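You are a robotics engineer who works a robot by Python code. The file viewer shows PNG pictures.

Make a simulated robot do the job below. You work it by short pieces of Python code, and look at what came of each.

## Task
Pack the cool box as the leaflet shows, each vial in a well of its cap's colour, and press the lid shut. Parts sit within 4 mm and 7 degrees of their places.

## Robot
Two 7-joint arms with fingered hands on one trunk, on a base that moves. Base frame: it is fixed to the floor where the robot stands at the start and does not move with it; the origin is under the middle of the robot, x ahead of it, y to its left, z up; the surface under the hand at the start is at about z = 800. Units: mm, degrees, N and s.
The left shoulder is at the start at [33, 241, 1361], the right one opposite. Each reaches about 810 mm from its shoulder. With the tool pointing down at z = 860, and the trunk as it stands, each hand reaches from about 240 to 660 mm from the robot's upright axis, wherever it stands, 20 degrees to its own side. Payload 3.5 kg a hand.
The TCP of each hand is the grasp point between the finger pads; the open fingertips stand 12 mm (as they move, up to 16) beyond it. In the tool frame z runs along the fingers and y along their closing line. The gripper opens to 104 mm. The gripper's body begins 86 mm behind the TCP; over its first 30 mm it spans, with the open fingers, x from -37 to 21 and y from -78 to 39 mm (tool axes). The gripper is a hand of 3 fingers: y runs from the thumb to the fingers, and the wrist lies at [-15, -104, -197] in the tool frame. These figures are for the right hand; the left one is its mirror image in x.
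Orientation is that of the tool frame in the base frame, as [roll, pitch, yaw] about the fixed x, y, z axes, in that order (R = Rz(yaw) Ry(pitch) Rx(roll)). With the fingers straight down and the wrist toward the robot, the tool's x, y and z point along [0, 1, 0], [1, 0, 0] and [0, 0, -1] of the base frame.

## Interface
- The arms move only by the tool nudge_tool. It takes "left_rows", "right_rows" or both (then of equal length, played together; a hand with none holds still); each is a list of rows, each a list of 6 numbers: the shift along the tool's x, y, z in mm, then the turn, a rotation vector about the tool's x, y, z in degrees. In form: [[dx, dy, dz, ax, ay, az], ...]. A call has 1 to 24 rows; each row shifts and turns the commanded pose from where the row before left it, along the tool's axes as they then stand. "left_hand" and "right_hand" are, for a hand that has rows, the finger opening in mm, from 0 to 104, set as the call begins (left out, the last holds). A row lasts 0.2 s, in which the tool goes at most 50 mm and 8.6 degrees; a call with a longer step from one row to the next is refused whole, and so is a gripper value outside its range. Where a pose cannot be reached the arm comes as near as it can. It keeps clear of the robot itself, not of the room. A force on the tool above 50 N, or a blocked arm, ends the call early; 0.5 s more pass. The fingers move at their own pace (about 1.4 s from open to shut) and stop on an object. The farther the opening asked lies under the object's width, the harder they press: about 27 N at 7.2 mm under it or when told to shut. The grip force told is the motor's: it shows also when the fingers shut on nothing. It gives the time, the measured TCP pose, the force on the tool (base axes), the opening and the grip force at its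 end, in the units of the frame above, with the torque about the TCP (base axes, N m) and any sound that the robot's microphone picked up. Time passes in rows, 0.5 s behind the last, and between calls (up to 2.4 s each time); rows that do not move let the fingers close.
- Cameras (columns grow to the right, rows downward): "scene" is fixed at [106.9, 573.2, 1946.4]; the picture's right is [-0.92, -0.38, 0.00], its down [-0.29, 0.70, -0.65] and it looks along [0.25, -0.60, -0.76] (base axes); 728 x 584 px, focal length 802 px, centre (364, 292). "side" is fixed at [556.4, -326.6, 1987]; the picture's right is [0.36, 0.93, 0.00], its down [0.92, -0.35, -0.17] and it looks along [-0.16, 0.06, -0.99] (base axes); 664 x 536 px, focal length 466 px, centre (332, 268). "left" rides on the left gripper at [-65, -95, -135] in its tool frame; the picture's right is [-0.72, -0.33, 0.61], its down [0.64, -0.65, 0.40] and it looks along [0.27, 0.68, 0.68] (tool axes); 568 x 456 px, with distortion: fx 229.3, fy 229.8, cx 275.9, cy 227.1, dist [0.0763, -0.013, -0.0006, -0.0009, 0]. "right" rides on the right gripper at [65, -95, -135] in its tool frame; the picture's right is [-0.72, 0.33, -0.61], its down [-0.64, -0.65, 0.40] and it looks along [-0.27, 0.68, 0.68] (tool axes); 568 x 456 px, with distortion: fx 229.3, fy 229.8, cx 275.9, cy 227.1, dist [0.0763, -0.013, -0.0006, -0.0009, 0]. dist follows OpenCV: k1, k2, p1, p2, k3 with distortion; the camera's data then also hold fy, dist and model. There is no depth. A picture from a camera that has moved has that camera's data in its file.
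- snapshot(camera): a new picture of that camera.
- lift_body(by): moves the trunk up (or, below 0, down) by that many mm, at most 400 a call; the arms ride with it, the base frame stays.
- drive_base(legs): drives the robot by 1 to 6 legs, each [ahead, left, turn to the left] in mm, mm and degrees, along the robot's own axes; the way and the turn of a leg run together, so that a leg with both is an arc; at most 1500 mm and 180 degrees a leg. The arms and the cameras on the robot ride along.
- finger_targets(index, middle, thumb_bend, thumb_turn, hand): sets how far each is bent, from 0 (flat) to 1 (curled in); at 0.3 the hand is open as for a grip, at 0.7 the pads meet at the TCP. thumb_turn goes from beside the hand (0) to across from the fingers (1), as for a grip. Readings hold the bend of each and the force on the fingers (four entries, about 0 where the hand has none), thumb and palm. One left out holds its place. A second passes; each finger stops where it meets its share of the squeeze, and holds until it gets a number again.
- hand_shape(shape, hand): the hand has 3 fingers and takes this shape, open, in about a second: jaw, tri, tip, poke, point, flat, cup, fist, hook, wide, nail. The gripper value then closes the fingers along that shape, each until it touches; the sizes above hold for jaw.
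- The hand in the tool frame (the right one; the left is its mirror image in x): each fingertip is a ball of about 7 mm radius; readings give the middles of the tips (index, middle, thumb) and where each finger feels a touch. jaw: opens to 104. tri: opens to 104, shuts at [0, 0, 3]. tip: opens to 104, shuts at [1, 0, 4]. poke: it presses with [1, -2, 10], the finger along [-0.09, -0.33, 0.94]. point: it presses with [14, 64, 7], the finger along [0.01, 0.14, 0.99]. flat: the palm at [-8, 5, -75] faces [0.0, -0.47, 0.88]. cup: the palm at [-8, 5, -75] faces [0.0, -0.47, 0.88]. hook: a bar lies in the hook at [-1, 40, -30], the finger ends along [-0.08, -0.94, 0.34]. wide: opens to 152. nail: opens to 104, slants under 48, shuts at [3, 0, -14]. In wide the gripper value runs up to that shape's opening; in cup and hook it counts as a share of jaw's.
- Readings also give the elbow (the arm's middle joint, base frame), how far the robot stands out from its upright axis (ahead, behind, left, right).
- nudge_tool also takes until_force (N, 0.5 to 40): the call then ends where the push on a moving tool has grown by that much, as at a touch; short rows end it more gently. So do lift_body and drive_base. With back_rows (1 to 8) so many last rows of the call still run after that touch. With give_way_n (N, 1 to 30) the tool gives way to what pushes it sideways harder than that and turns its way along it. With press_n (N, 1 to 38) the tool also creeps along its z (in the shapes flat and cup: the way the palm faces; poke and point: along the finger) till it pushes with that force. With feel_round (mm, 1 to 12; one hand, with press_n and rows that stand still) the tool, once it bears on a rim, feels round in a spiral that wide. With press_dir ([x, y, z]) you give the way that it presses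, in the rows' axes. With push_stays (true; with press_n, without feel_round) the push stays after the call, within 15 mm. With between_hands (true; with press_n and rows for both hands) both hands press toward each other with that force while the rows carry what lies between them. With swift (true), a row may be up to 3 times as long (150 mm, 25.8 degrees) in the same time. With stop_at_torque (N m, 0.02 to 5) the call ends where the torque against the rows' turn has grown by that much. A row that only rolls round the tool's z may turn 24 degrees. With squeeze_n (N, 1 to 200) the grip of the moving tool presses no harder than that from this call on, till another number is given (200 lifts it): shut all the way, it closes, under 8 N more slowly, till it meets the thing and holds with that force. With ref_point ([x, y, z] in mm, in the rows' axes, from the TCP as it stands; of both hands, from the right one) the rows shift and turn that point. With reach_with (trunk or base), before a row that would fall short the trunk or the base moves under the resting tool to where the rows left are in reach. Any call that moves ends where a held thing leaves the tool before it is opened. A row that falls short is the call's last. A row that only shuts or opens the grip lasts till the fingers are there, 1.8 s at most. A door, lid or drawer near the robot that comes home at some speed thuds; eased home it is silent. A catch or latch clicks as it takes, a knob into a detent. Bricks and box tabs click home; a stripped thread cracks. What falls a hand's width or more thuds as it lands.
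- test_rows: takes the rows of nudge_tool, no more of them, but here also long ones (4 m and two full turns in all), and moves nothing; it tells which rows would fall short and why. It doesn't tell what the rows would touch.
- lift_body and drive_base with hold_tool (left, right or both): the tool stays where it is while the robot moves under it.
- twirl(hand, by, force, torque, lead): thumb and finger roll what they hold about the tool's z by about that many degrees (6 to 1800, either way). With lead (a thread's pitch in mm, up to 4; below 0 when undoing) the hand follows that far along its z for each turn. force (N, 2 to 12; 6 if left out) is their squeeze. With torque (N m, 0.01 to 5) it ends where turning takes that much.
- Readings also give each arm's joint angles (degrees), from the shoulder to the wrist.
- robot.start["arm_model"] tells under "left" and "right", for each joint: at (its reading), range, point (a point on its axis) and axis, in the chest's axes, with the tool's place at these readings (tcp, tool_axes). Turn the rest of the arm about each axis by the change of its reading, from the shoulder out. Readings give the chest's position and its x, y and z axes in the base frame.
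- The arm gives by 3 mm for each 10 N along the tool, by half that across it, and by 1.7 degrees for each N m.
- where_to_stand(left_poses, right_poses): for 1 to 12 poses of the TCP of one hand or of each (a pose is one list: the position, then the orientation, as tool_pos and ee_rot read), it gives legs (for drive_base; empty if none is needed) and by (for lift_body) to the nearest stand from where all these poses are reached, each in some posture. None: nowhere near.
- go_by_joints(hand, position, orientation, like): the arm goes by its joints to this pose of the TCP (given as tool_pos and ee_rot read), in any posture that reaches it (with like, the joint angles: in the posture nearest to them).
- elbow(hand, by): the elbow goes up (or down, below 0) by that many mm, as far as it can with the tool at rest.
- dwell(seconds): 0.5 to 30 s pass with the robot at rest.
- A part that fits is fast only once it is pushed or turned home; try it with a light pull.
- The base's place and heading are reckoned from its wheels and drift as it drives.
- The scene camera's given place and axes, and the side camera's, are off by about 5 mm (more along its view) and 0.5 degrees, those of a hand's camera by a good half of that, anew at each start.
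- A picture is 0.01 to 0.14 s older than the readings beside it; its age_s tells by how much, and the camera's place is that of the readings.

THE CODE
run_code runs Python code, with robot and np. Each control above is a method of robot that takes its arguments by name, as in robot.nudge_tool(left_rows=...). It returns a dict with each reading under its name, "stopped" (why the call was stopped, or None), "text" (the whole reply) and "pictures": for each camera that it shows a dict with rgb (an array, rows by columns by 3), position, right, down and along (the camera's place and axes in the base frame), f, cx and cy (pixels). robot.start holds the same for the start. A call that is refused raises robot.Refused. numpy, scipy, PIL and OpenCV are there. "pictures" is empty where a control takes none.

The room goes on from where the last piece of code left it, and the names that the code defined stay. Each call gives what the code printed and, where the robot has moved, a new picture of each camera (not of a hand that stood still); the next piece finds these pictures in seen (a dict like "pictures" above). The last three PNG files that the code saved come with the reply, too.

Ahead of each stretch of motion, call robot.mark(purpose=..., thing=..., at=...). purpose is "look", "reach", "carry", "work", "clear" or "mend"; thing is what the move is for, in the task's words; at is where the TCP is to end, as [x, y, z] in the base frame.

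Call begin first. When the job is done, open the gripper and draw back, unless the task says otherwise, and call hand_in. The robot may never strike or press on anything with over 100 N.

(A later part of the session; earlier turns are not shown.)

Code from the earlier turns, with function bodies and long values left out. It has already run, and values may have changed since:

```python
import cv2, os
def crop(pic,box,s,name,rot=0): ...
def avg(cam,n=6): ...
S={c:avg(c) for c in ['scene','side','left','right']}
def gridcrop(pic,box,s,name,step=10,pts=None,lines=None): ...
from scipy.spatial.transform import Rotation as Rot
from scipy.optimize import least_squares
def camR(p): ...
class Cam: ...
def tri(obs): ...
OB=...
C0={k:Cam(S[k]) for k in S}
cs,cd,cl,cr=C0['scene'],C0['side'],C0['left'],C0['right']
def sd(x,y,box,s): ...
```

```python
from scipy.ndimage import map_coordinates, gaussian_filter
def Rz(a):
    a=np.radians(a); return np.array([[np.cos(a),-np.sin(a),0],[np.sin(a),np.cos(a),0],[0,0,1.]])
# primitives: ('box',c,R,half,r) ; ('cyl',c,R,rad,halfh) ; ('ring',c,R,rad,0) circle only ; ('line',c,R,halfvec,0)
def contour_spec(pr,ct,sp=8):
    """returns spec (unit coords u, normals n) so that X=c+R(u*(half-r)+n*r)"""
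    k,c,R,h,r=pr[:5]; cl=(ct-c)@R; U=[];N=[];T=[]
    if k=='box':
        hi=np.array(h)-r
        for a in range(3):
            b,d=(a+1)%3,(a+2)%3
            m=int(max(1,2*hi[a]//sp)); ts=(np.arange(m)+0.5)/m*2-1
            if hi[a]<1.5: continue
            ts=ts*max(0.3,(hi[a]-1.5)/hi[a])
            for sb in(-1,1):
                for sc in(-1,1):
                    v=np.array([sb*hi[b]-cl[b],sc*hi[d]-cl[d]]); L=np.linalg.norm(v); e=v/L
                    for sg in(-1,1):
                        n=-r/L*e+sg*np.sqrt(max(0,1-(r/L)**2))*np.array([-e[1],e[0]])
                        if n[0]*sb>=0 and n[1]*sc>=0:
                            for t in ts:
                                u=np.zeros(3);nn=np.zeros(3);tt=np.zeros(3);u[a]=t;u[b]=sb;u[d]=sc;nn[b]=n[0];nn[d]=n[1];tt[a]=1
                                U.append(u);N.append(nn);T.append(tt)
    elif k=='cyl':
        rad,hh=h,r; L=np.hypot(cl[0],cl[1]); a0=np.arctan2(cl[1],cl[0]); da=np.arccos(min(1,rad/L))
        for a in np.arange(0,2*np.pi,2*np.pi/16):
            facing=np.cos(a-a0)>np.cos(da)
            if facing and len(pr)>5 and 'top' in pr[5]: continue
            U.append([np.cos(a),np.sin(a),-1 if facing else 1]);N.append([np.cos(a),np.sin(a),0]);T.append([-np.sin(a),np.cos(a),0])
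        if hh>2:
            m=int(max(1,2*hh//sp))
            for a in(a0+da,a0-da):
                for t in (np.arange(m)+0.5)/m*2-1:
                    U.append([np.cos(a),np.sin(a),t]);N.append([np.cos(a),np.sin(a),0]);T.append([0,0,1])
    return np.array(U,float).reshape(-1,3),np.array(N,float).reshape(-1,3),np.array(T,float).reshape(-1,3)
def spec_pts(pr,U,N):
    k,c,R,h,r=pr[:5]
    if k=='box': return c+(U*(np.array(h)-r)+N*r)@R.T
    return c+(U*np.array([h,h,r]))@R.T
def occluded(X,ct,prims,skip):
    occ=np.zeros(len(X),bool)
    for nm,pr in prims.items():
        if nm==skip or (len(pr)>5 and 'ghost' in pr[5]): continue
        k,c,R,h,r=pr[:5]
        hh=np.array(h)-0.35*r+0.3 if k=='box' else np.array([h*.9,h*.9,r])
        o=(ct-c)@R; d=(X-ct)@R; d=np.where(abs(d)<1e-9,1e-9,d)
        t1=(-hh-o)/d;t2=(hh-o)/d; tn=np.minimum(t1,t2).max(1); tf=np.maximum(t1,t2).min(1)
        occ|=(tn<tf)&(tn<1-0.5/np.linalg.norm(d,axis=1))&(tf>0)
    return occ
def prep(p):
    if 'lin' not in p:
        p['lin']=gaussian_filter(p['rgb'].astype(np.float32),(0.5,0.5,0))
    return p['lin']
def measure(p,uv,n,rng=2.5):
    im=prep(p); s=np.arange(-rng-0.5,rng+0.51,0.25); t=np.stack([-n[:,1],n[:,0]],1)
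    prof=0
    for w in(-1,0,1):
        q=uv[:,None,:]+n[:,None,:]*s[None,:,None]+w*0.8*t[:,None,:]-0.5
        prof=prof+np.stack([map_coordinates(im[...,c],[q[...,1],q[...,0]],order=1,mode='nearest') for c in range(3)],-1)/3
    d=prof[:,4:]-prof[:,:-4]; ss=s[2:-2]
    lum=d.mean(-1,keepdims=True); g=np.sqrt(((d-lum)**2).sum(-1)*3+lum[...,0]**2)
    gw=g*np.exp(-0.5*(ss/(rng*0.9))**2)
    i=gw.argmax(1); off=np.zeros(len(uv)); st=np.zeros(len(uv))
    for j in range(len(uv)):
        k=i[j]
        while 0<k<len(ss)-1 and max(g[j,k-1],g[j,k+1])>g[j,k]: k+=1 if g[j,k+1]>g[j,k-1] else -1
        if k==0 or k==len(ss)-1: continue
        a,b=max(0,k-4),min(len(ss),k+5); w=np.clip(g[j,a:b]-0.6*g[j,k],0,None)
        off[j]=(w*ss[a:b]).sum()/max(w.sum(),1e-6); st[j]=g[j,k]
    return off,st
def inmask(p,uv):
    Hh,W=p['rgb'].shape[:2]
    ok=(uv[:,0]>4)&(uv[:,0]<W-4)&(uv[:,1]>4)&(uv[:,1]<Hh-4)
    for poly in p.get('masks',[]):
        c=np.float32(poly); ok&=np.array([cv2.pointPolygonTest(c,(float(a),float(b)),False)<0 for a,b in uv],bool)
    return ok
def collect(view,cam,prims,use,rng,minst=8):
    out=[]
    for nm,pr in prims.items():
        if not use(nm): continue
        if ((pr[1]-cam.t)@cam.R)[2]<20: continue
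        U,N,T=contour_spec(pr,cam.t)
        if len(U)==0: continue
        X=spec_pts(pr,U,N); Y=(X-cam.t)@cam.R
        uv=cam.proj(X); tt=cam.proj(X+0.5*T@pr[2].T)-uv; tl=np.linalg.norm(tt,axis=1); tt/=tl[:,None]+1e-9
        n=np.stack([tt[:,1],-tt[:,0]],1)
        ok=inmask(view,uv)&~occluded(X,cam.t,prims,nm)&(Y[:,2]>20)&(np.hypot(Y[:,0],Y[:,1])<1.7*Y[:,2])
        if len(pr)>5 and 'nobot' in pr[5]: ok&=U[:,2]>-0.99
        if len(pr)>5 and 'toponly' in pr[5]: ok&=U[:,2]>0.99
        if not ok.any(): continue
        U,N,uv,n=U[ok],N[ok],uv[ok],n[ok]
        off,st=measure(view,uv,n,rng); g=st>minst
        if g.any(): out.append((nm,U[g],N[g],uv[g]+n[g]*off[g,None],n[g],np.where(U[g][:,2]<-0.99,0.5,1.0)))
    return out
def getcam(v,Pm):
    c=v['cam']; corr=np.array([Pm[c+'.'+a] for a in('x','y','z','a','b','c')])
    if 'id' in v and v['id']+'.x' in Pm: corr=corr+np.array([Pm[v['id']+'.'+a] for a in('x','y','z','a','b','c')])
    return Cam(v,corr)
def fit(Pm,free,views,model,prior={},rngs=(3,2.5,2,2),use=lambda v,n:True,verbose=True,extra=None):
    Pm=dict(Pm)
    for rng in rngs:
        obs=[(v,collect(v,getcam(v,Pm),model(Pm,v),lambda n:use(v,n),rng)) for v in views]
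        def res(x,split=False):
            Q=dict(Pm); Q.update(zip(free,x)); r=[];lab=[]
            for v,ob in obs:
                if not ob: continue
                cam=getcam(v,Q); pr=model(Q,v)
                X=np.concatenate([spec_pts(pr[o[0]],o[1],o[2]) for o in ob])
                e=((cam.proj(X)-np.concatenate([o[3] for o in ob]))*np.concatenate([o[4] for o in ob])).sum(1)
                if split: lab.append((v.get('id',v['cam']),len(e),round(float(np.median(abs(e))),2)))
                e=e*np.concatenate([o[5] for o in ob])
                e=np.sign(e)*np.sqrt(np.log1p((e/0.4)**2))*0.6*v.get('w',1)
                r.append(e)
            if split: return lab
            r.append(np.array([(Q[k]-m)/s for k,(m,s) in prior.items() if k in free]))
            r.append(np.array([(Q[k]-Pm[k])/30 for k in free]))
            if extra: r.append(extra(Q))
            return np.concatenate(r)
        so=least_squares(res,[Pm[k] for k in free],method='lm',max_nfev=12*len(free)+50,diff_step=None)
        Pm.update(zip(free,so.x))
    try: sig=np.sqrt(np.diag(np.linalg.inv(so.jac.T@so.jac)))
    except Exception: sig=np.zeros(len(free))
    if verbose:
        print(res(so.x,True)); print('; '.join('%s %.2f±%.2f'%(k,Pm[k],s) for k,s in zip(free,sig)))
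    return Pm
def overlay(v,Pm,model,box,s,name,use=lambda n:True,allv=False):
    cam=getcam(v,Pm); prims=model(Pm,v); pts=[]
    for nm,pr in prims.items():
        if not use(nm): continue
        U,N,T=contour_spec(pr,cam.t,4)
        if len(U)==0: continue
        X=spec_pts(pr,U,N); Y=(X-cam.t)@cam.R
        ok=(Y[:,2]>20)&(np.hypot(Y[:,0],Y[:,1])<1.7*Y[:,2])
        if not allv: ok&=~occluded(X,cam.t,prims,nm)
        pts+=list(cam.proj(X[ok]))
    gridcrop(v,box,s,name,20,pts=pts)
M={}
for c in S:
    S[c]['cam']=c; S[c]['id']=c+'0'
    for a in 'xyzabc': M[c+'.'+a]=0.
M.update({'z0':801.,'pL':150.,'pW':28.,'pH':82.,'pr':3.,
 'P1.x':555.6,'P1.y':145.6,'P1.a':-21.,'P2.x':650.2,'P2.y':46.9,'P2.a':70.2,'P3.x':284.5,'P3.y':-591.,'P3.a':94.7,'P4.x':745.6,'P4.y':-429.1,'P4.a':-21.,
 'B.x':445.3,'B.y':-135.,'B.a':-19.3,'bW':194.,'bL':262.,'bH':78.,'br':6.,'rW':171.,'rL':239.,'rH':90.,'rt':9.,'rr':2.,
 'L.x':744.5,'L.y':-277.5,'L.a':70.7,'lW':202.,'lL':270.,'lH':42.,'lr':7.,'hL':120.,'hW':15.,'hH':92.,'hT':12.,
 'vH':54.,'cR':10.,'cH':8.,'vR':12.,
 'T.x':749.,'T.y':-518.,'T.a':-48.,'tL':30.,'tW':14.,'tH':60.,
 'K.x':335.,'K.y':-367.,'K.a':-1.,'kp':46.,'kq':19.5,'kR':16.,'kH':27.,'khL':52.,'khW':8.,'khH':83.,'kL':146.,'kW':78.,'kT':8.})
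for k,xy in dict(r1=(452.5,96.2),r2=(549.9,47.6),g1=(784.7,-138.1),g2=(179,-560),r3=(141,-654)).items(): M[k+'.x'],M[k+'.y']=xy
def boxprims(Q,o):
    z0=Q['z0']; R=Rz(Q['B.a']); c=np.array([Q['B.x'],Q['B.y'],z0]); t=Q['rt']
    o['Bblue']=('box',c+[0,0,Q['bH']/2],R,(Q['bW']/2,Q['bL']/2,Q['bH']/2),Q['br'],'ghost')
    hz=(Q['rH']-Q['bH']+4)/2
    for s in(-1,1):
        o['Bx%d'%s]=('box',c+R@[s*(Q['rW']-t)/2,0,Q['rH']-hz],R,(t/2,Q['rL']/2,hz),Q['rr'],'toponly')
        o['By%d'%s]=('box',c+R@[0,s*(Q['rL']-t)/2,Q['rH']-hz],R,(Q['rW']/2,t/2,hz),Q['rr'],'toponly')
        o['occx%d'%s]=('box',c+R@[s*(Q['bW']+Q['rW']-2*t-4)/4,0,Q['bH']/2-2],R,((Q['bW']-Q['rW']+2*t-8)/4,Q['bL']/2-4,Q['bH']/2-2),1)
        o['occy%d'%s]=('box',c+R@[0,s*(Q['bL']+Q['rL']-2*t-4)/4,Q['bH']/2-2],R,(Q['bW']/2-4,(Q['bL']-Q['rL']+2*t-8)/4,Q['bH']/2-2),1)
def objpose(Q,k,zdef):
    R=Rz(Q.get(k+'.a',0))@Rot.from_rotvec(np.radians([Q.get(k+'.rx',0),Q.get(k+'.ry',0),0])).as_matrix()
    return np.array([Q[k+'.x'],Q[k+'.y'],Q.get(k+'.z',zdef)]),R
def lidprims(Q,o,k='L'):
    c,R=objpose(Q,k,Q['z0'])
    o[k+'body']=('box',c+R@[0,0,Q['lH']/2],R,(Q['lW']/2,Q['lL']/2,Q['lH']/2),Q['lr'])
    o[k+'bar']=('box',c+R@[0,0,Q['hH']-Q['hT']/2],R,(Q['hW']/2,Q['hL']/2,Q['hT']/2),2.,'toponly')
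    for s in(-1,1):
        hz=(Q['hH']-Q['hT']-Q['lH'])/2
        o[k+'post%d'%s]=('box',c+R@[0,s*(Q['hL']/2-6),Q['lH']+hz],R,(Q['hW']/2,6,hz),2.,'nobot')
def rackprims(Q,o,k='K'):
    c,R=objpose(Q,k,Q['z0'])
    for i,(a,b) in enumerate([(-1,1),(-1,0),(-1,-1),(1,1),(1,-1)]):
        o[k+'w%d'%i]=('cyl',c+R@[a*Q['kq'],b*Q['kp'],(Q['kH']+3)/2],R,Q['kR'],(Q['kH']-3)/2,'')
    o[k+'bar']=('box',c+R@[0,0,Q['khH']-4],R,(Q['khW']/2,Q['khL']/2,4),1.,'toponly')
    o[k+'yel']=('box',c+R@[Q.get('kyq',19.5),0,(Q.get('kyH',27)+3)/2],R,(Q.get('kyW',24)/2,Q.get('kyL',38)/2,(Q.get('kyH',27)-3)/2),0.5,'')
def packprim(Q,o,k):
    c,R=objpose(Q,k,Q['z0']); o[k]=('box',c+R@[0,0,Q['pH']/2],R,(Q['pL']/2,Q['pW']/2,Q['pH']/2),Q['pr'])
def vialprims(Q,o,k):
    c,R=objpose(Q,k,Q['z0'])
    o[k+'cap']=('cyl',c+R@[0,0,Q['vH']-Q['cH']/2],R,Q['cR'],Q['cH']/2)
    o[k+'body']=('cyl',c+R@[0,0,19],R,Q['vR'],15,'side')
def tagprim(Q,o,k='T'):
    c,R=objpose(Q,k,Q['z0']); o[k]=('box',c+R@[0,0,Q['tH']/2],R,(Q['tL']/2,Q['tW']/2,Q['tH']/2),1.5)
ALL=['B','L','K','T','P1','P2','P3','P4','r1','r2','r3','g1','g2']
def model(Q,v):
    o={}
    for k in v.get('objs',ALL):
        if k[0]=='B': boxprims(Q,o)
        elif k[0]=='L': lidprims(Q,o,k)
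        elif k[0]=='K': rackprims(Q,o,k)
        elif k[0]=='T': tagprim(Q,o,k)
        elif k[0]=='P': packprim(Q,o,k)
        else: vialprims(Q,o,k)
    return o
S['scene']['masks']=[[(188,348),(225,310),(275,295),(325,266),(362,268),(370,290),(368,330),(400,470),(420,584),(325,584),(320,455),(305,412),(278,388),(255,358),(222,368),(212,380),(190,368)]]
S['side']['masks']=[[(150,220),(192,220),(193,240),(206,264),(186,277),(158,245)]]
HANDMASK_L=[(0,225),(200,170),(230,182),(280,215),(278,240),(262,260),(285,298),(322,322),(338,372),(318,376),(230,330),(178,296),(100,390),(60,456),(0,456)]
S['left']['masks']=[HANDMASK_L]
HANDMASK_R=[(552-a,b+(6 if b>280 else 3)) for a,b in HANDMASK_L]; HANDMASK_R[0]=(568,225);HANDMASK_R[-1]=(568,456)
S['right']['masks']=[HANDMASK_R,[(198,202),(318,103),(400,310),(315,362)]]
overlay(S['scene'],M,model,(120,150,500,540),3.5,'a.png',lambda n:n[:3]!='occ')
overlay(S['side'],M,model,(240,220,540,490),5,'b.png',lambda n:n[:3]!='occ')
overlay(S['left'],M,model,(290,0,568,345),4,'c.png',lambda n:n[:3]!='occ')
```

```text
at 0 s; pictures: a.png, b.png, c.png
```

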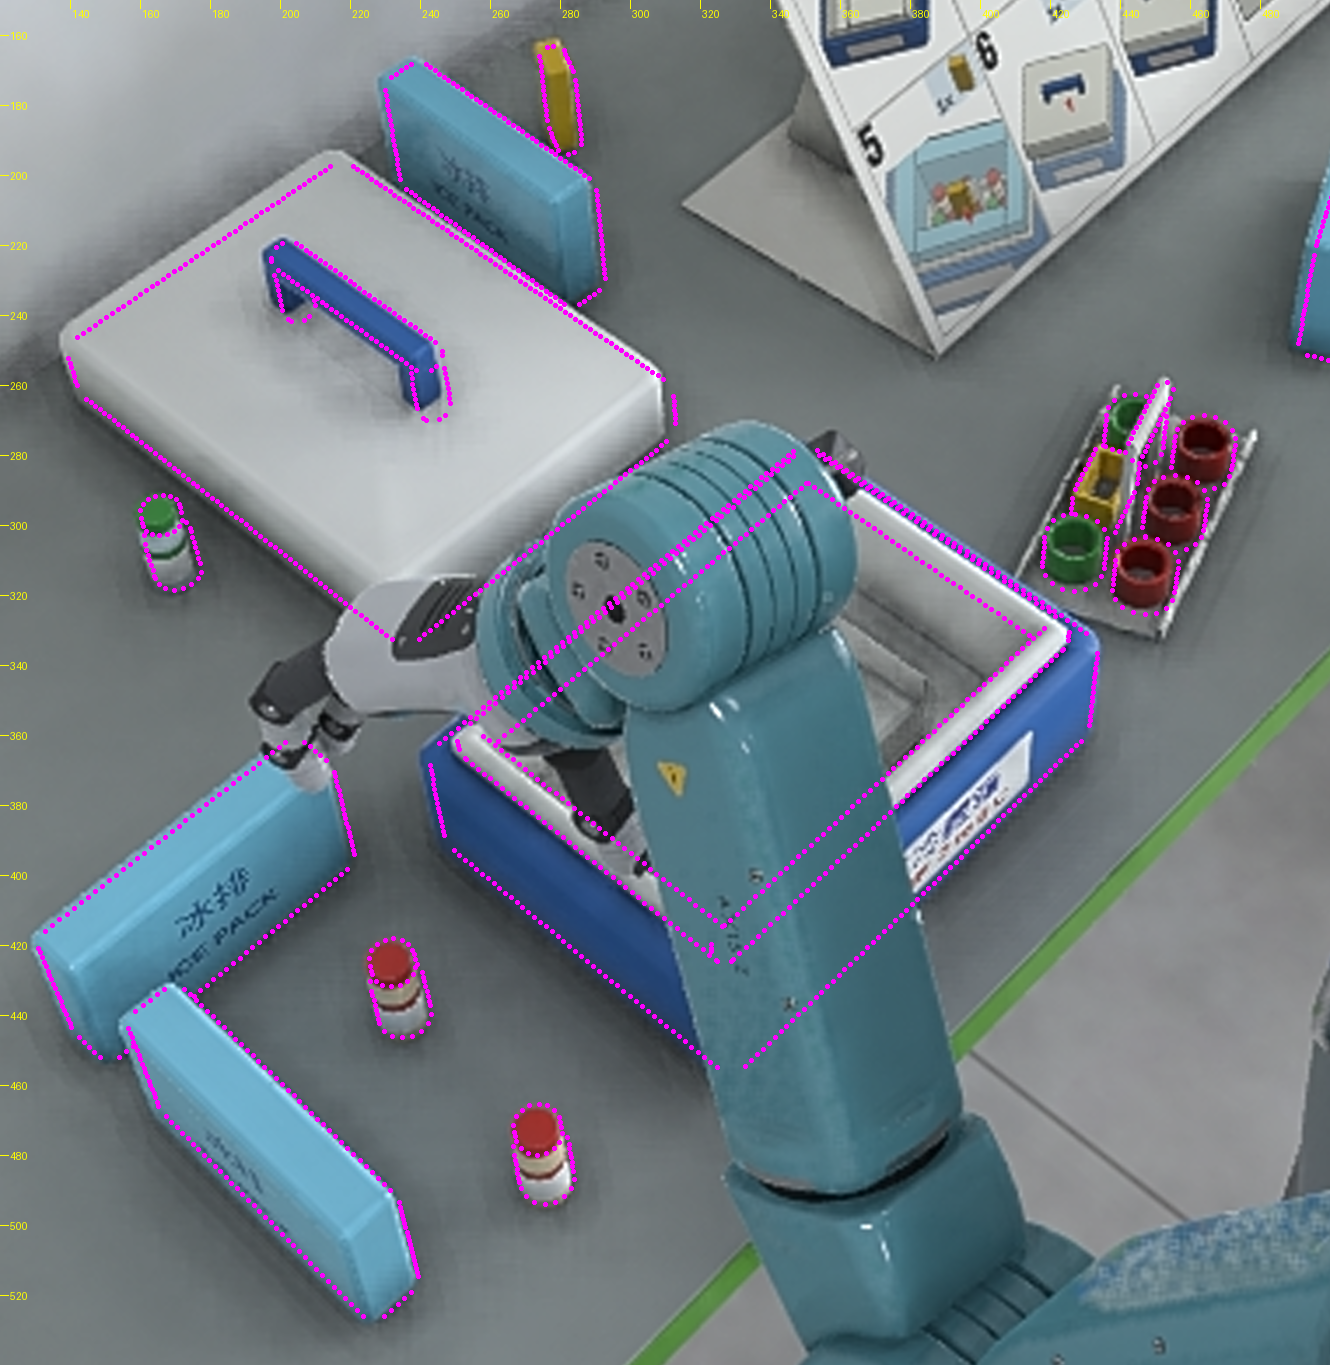

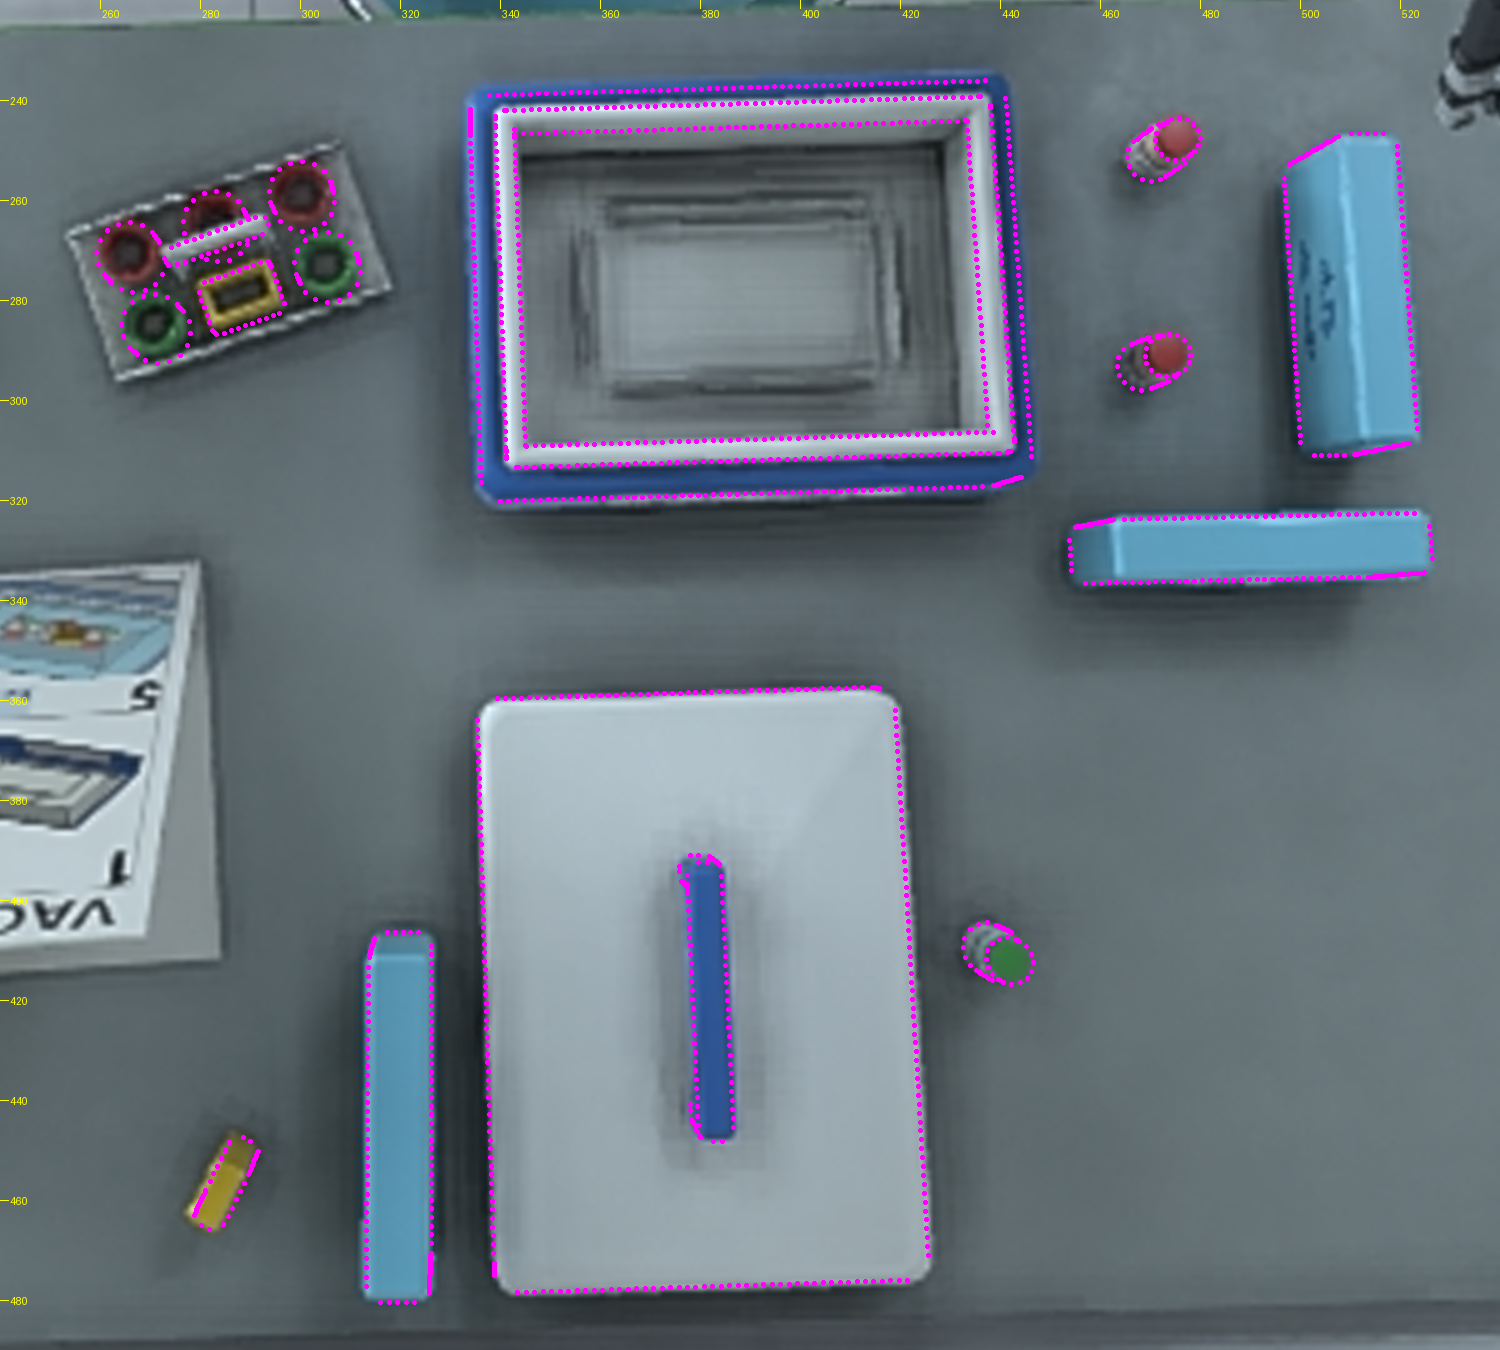

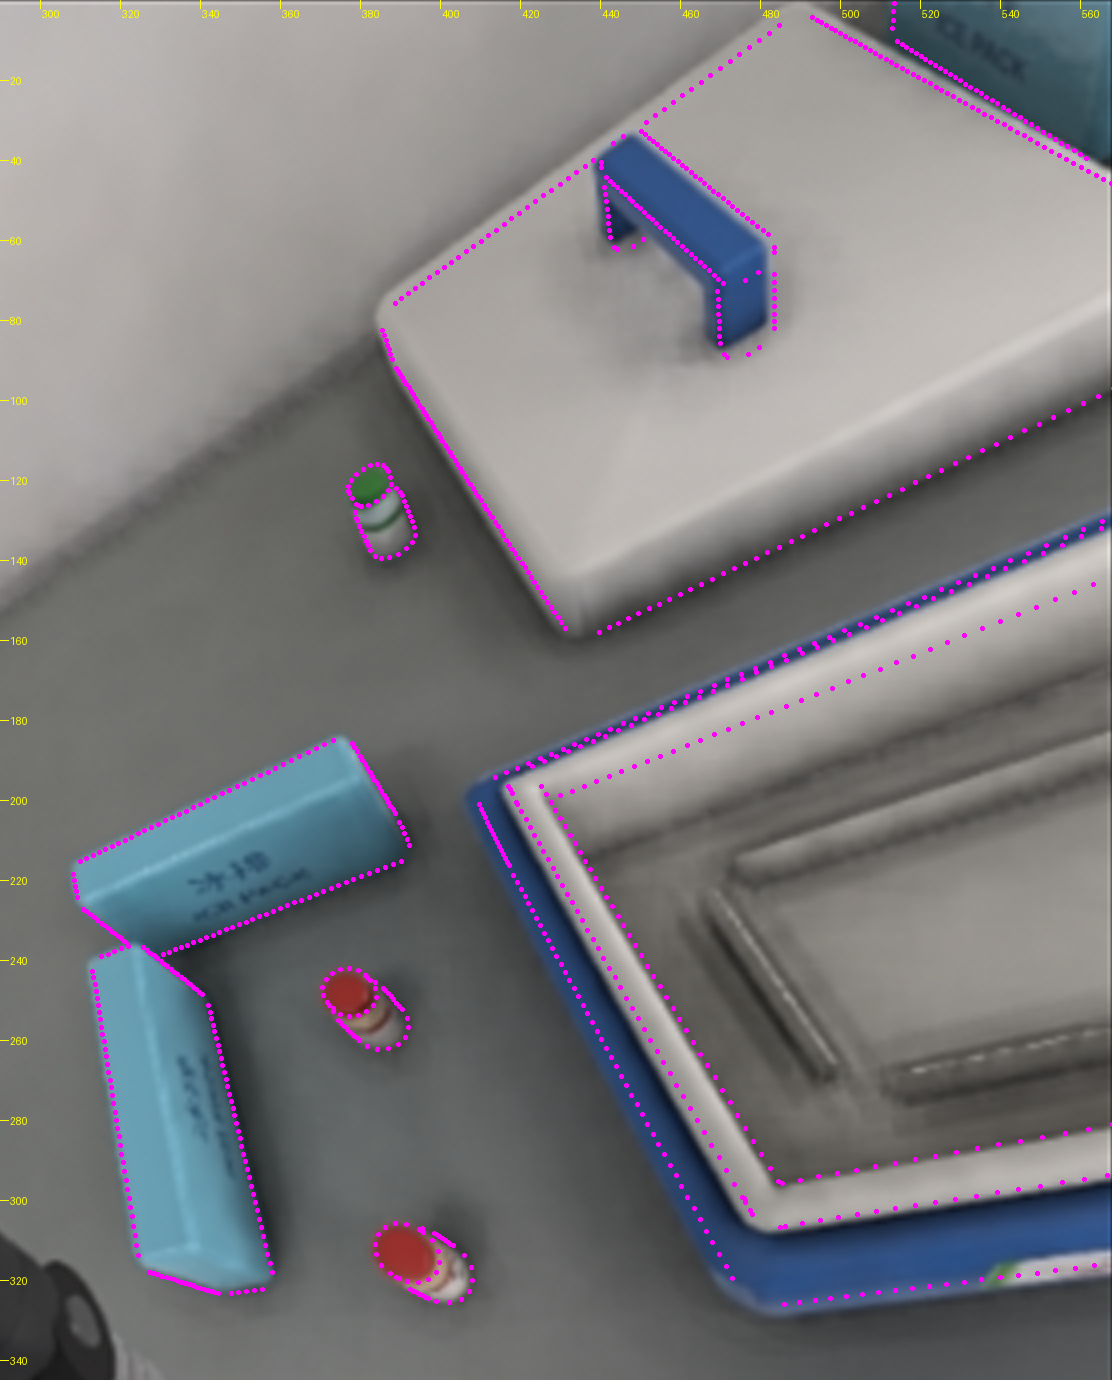

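```python
import time
M.update({'bW':200.,'bL':268.,'lH':46.,'hW':16.})
CAMP={}
for c in S:
    hand=c in('left','right')
    for a in 'xyz': CAMP[c+'.'+a]=(0,(1.8 if hand else 3.5)*(1.5 if a=='z' and not hand else 1))
    for a in 'abc': CAMP[c+'.'+a]=(0,0.25 if hand else 0.4)
M.update({'kyq':19.5,'kyH':27.,'kyW':24.,'kyL':38.})
prior=dict(CAMP); prior.update({'pr':(3,1),'br':(6,2),'lr':(7,2),'hT':(12,2),'cH':(8,1)})
fixed=['rr','kL','kW','kT']
free=[k for k in M if k not in fixed]
use0=lambda v,n:n[:3]!='occ'
t=time.time()
M1=fit(M,free,list(S.values()),model,prior,rngs=(3.5,2.5,2),use=use0)
print(time.time()-t)
overlay(S['scene'],M1,model,(120,150,500,540),3.5,'a.png',lambda n:n[:3]!='occ')
overlay(S['right'],M1,model,(0,0,290,420),3.5,'b.png',lambda n:n[:3]!='occ')
overlay(S['left'],M1,model,(290,0,568,345),4,'c.png',lambda n:n[:3]!='occ')
```

```text
[('scene0', 686, 0.14), ('side0', 861, 0.14), ('left0', 420, 0.09), ('right0', 442, 0.15)]
scene.x -0.62±2.13; scene.y -1.84±1.99; scene.z -1.54±3.31; scene.a -0.15±0.07; scene.b 0.10±0.09; scene.c 0.10±0.10; side.x -1.13±2.20; side.y 0.44±2.49; side.z -3.81±2.59; side.a -0.10±0.13; side.b 0.01±0.09; side.c -0.10±0.12; left.x -0.03±1.33; left.y -0.80±1.31; left.z -2.25±1.32; left.a -0.13±0.11; left.b -0.00±0.10; left.c -0.03±0.09; right.x -2.61±1.35; right.y -0.37±1.51; right.z 1.90±1.34; right.a -0.22±0.10; right.b 0.05±0.10; right.c -0.15±0.11; z0 798.00±2.14; pL 150.08±0.66; pW 30.07±0.33; pH 83.13±0.71; pr 3.88±0.65; P1.x 557.86±1.68; P1.y 146.44±1.69; P1.a -20.54±0.20; P2.x 652.48±1.82; P2.y 47.05±1.61; P2.a 70.27±0.26; P3.x 286.84±1.56; P3.y -594.50±1.86; P3.a 94.95±0.23; P4.x 748.97±2.16; P4.y -431.28±1.79; P4.a -21.10±0.23; B.x 445.74±1.37; B.y -135.32±1.27; B.a -19.19±0.14; bW 202.91±0.89; bL 269.60±0.94; bH 81.72±1.60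; br 10.03±1.01; rW 174.92±0.87; rL 241.53±1.00; rH 86.71±0.73; rt 10.13±0.47; L.x 748.44±2.06; L.y -278.31±1.61; L.a 70.65±0.15; lW 203.22±0.84; lL 268.86±1.15; lH 50.92±0.86; lr 5.72±1.13; hL 118.40±0.94; hW 17.48±0.43; hH 91.33±0.68; hT 12.00±2.00; vH 52.92±0.57; cR 9.51±0.13; cH 8.01±0.65; vR 10.95±0.14; T.x 750.94±2.41; T.y -521.50±2.27; T.a -50.80±1.61; tL 30.20±2.98; tW 14.29±0.76; tH 61.29±2.58; K.x 334.11±1.37; K.y -369.18±1.39; K.a -1.74±0.24; kp 46.05±0.22; kq 19.32±0.19; kR 15.13±0.15; kH 25.47±0.70; khL 52.03±1.99; khW 6.26±1.42; khH 84.40±1.80; r1.x 452.32±1.48; r1.y 97.24±1.53; r2.x 550.58±1.62; r2.y 48.31±1.52; g1.x 787.41±2.16; g1.y -138.86±1.63; g2.x 177.43±1.55; g2.y -563.52±1.86; r3.x 137.70±1.74; r3.y -660.83±2.14; kyq 19.28±0.41; kyH 25.80±1.67; kyW 22.77±0.82; kyL 38.14±0.80
19.4206759929657
at 0 s; pictures: a.png, b.png, c.png
```

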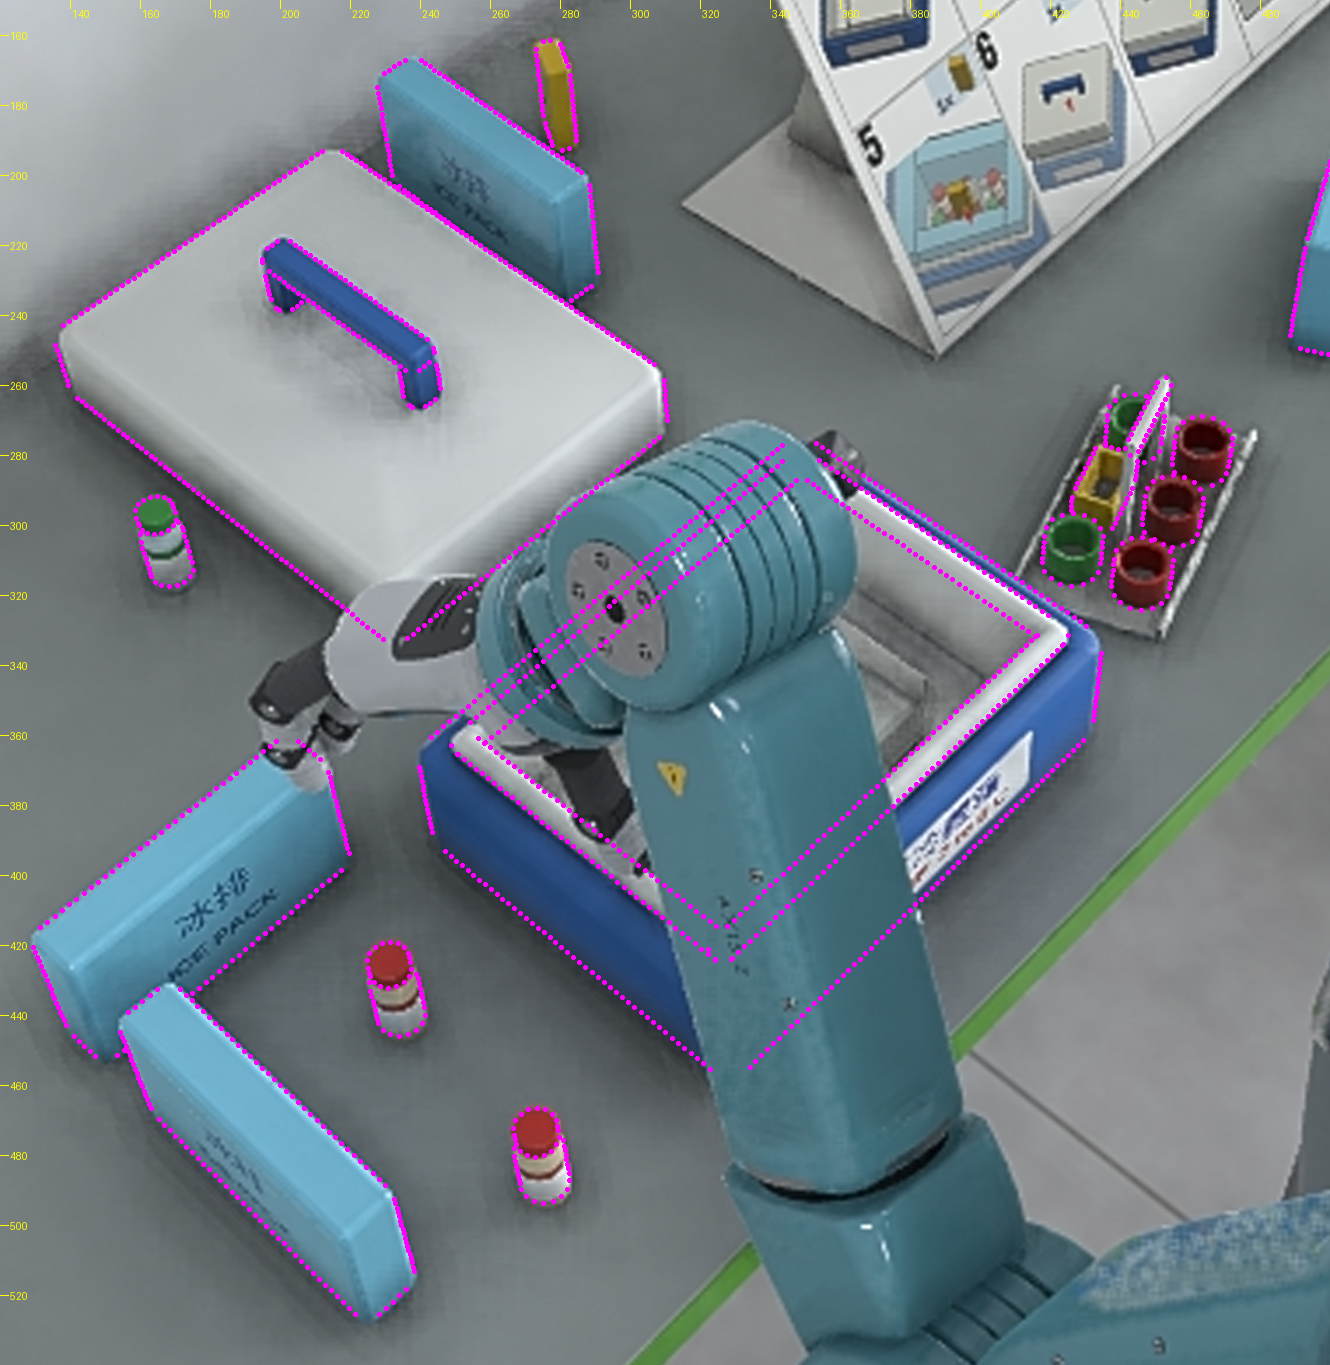

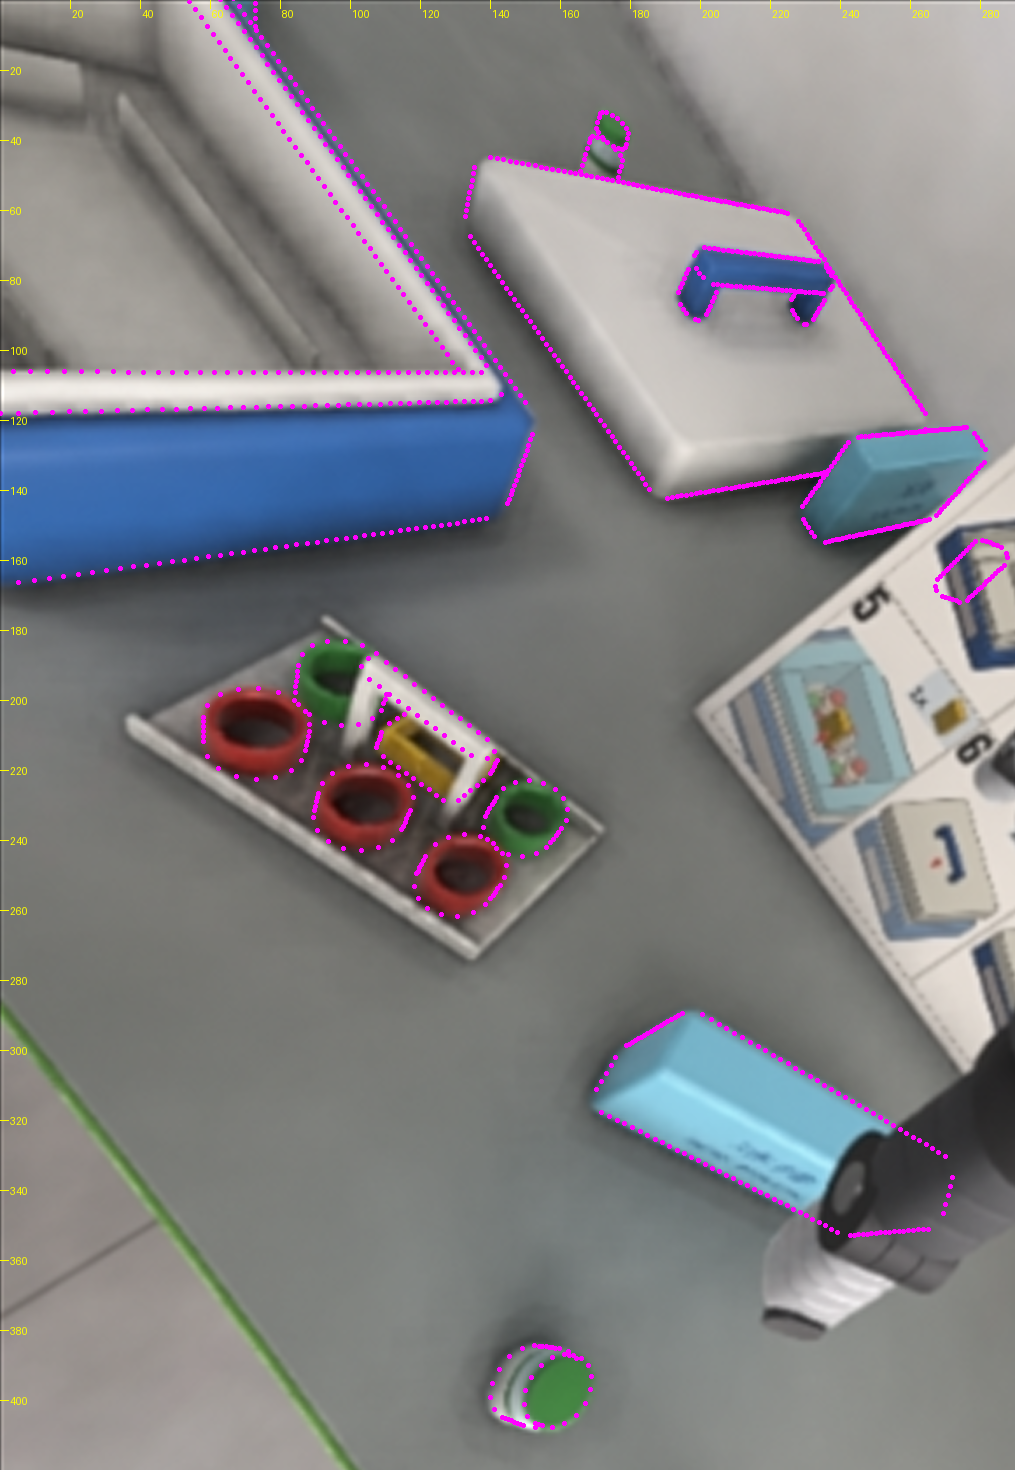

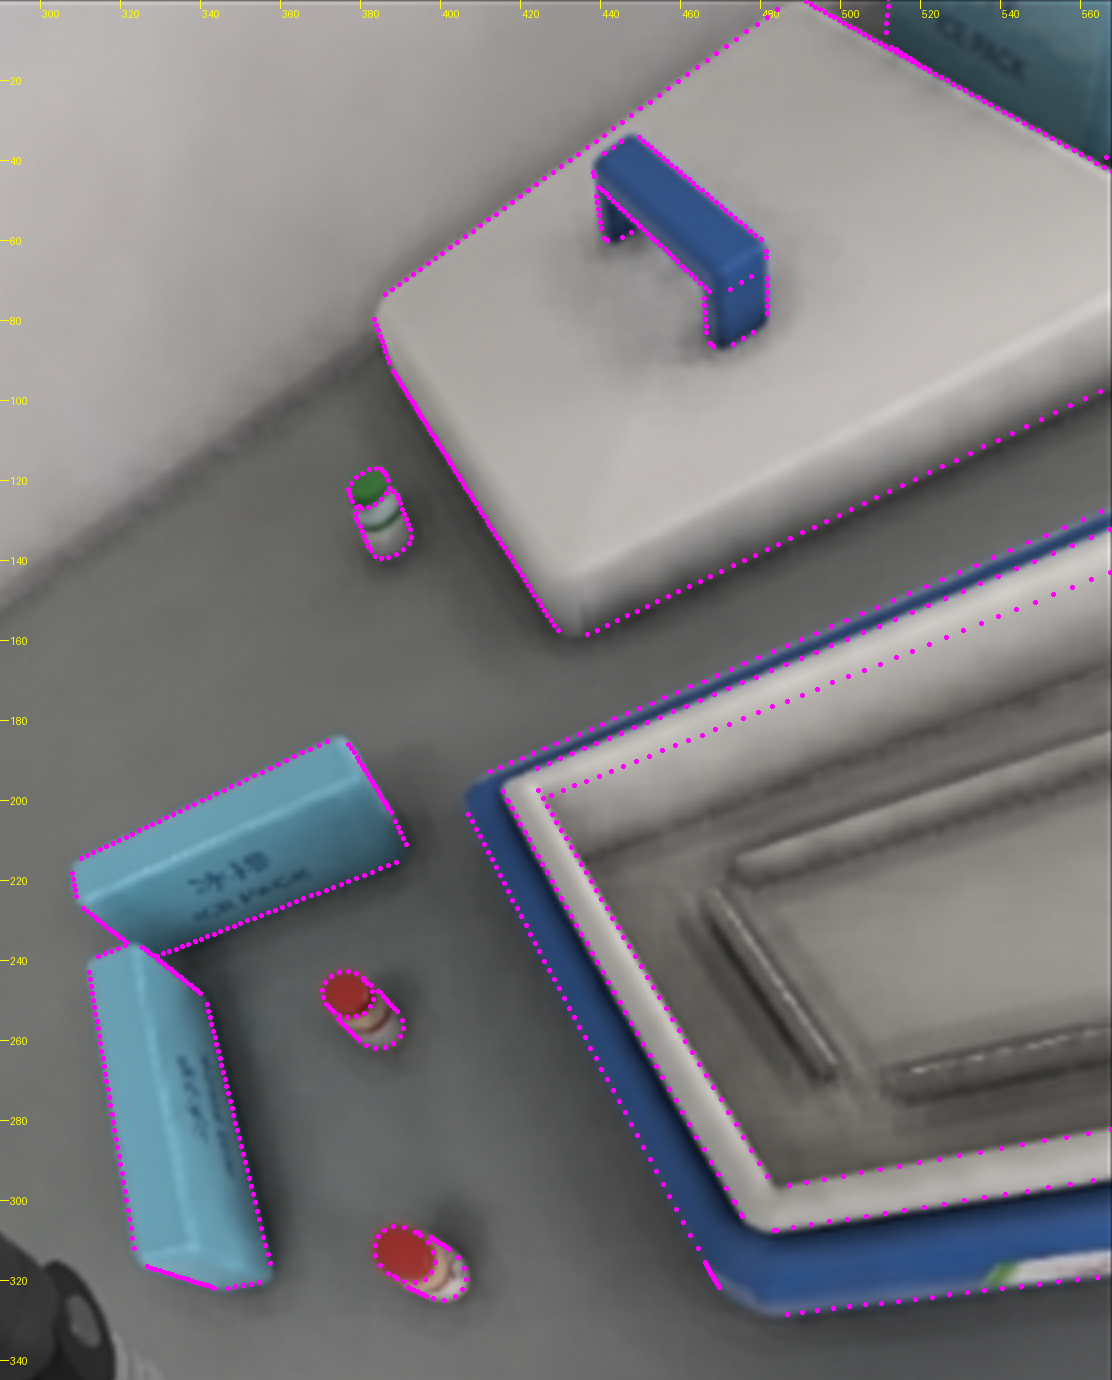

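```python
M=M1
CC={c:getcam(S[c],M) for c in S}
def tobox(X,Q=None):
    Q=Q or M
    return (np.asarray(X)-[Q['B.x'],Q['B.y'],0])@Rz(Q['B.a'])
def frombox(p,Q=None):
    Q=Q or M
    return np.asarray(p,float)@Rz(Q['B.a']).T+[Q['B.x'],Q['B.y'],0]
def onplane(cam,uv,ax,val):
    o=tobox(cam.t); d=cam.ray(np.array(uv,float))@Rz(M['B.a']); return o+d*(val-o[ax])/d[ax]
iw=M['rW']/2-M['rt']; il=M['rL']/2-M['rt']; print(iw,il)
print(onplane(CC['left'],sd(600,857,(290,0),4),0,iw),onplane(CC['left'],sd(1100,672,(290,0),4),0,iw))
print(onplane(CC['side'],sd(140,187,(325,225),7),0,-iw),onplane(CC['side'],sd(715,165,(325,225),7),0,-iw))
print(onplane(CC['side'],sd(727,200,(325,225),7),1,il),onplane(CC['side'],sd(748,560,(325,225),7),1,il))
print(onplane(CC['right'],sd(10,62,(0,0),4.5),1,il),onplane(CC['right'],sd(200,100,(0,0),4.5),1,il))
print(onplane(CC['scene'],sd(185,557,(340,240),7),1,-il),onplane(CC['scene'],sd(430,722,(340,240),7),1,-il))
def stretch(p,box,s,name,lo,hi,**k):
    a=np.clip((p['rgb'].astype(float)-lo)/(hi-lo)*255,0,255).astype(np.uint8); gridcrop(a,box,s,name,**k)
stretch(S['left'],(430,160,568,300),9,'a.png',50,190)
stretch(S['right'],(0,0,140,115),9,'b.png',60,200)
stretch(S['side'],(338,238,445,315),12,'c.png',40,190)
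```

```text
77.32834150323144 110.63598366206644
[ 77.3283415   99.15674244 813.60114915] [ 77.3283415  -45.66830632 818.06337283]
[ -77.3283415  -103.79623646  806.31173745] [-77.3283415  107.58223164 815.54729576]
[-63.62774038 110.63598366 817.84160666] [ 68.03519896 110.63598366 812.88917129]
[ 26.4127634  110.63598366 817.37853441] [ 77.21435156 110.63598366 817.47414193]
[  36.36232111 -110.63598366  816.86844818] [ -45.3767039  -110.63598366  819.32294124]
at 0 s; pictures: a.png, b.png, c.png
```

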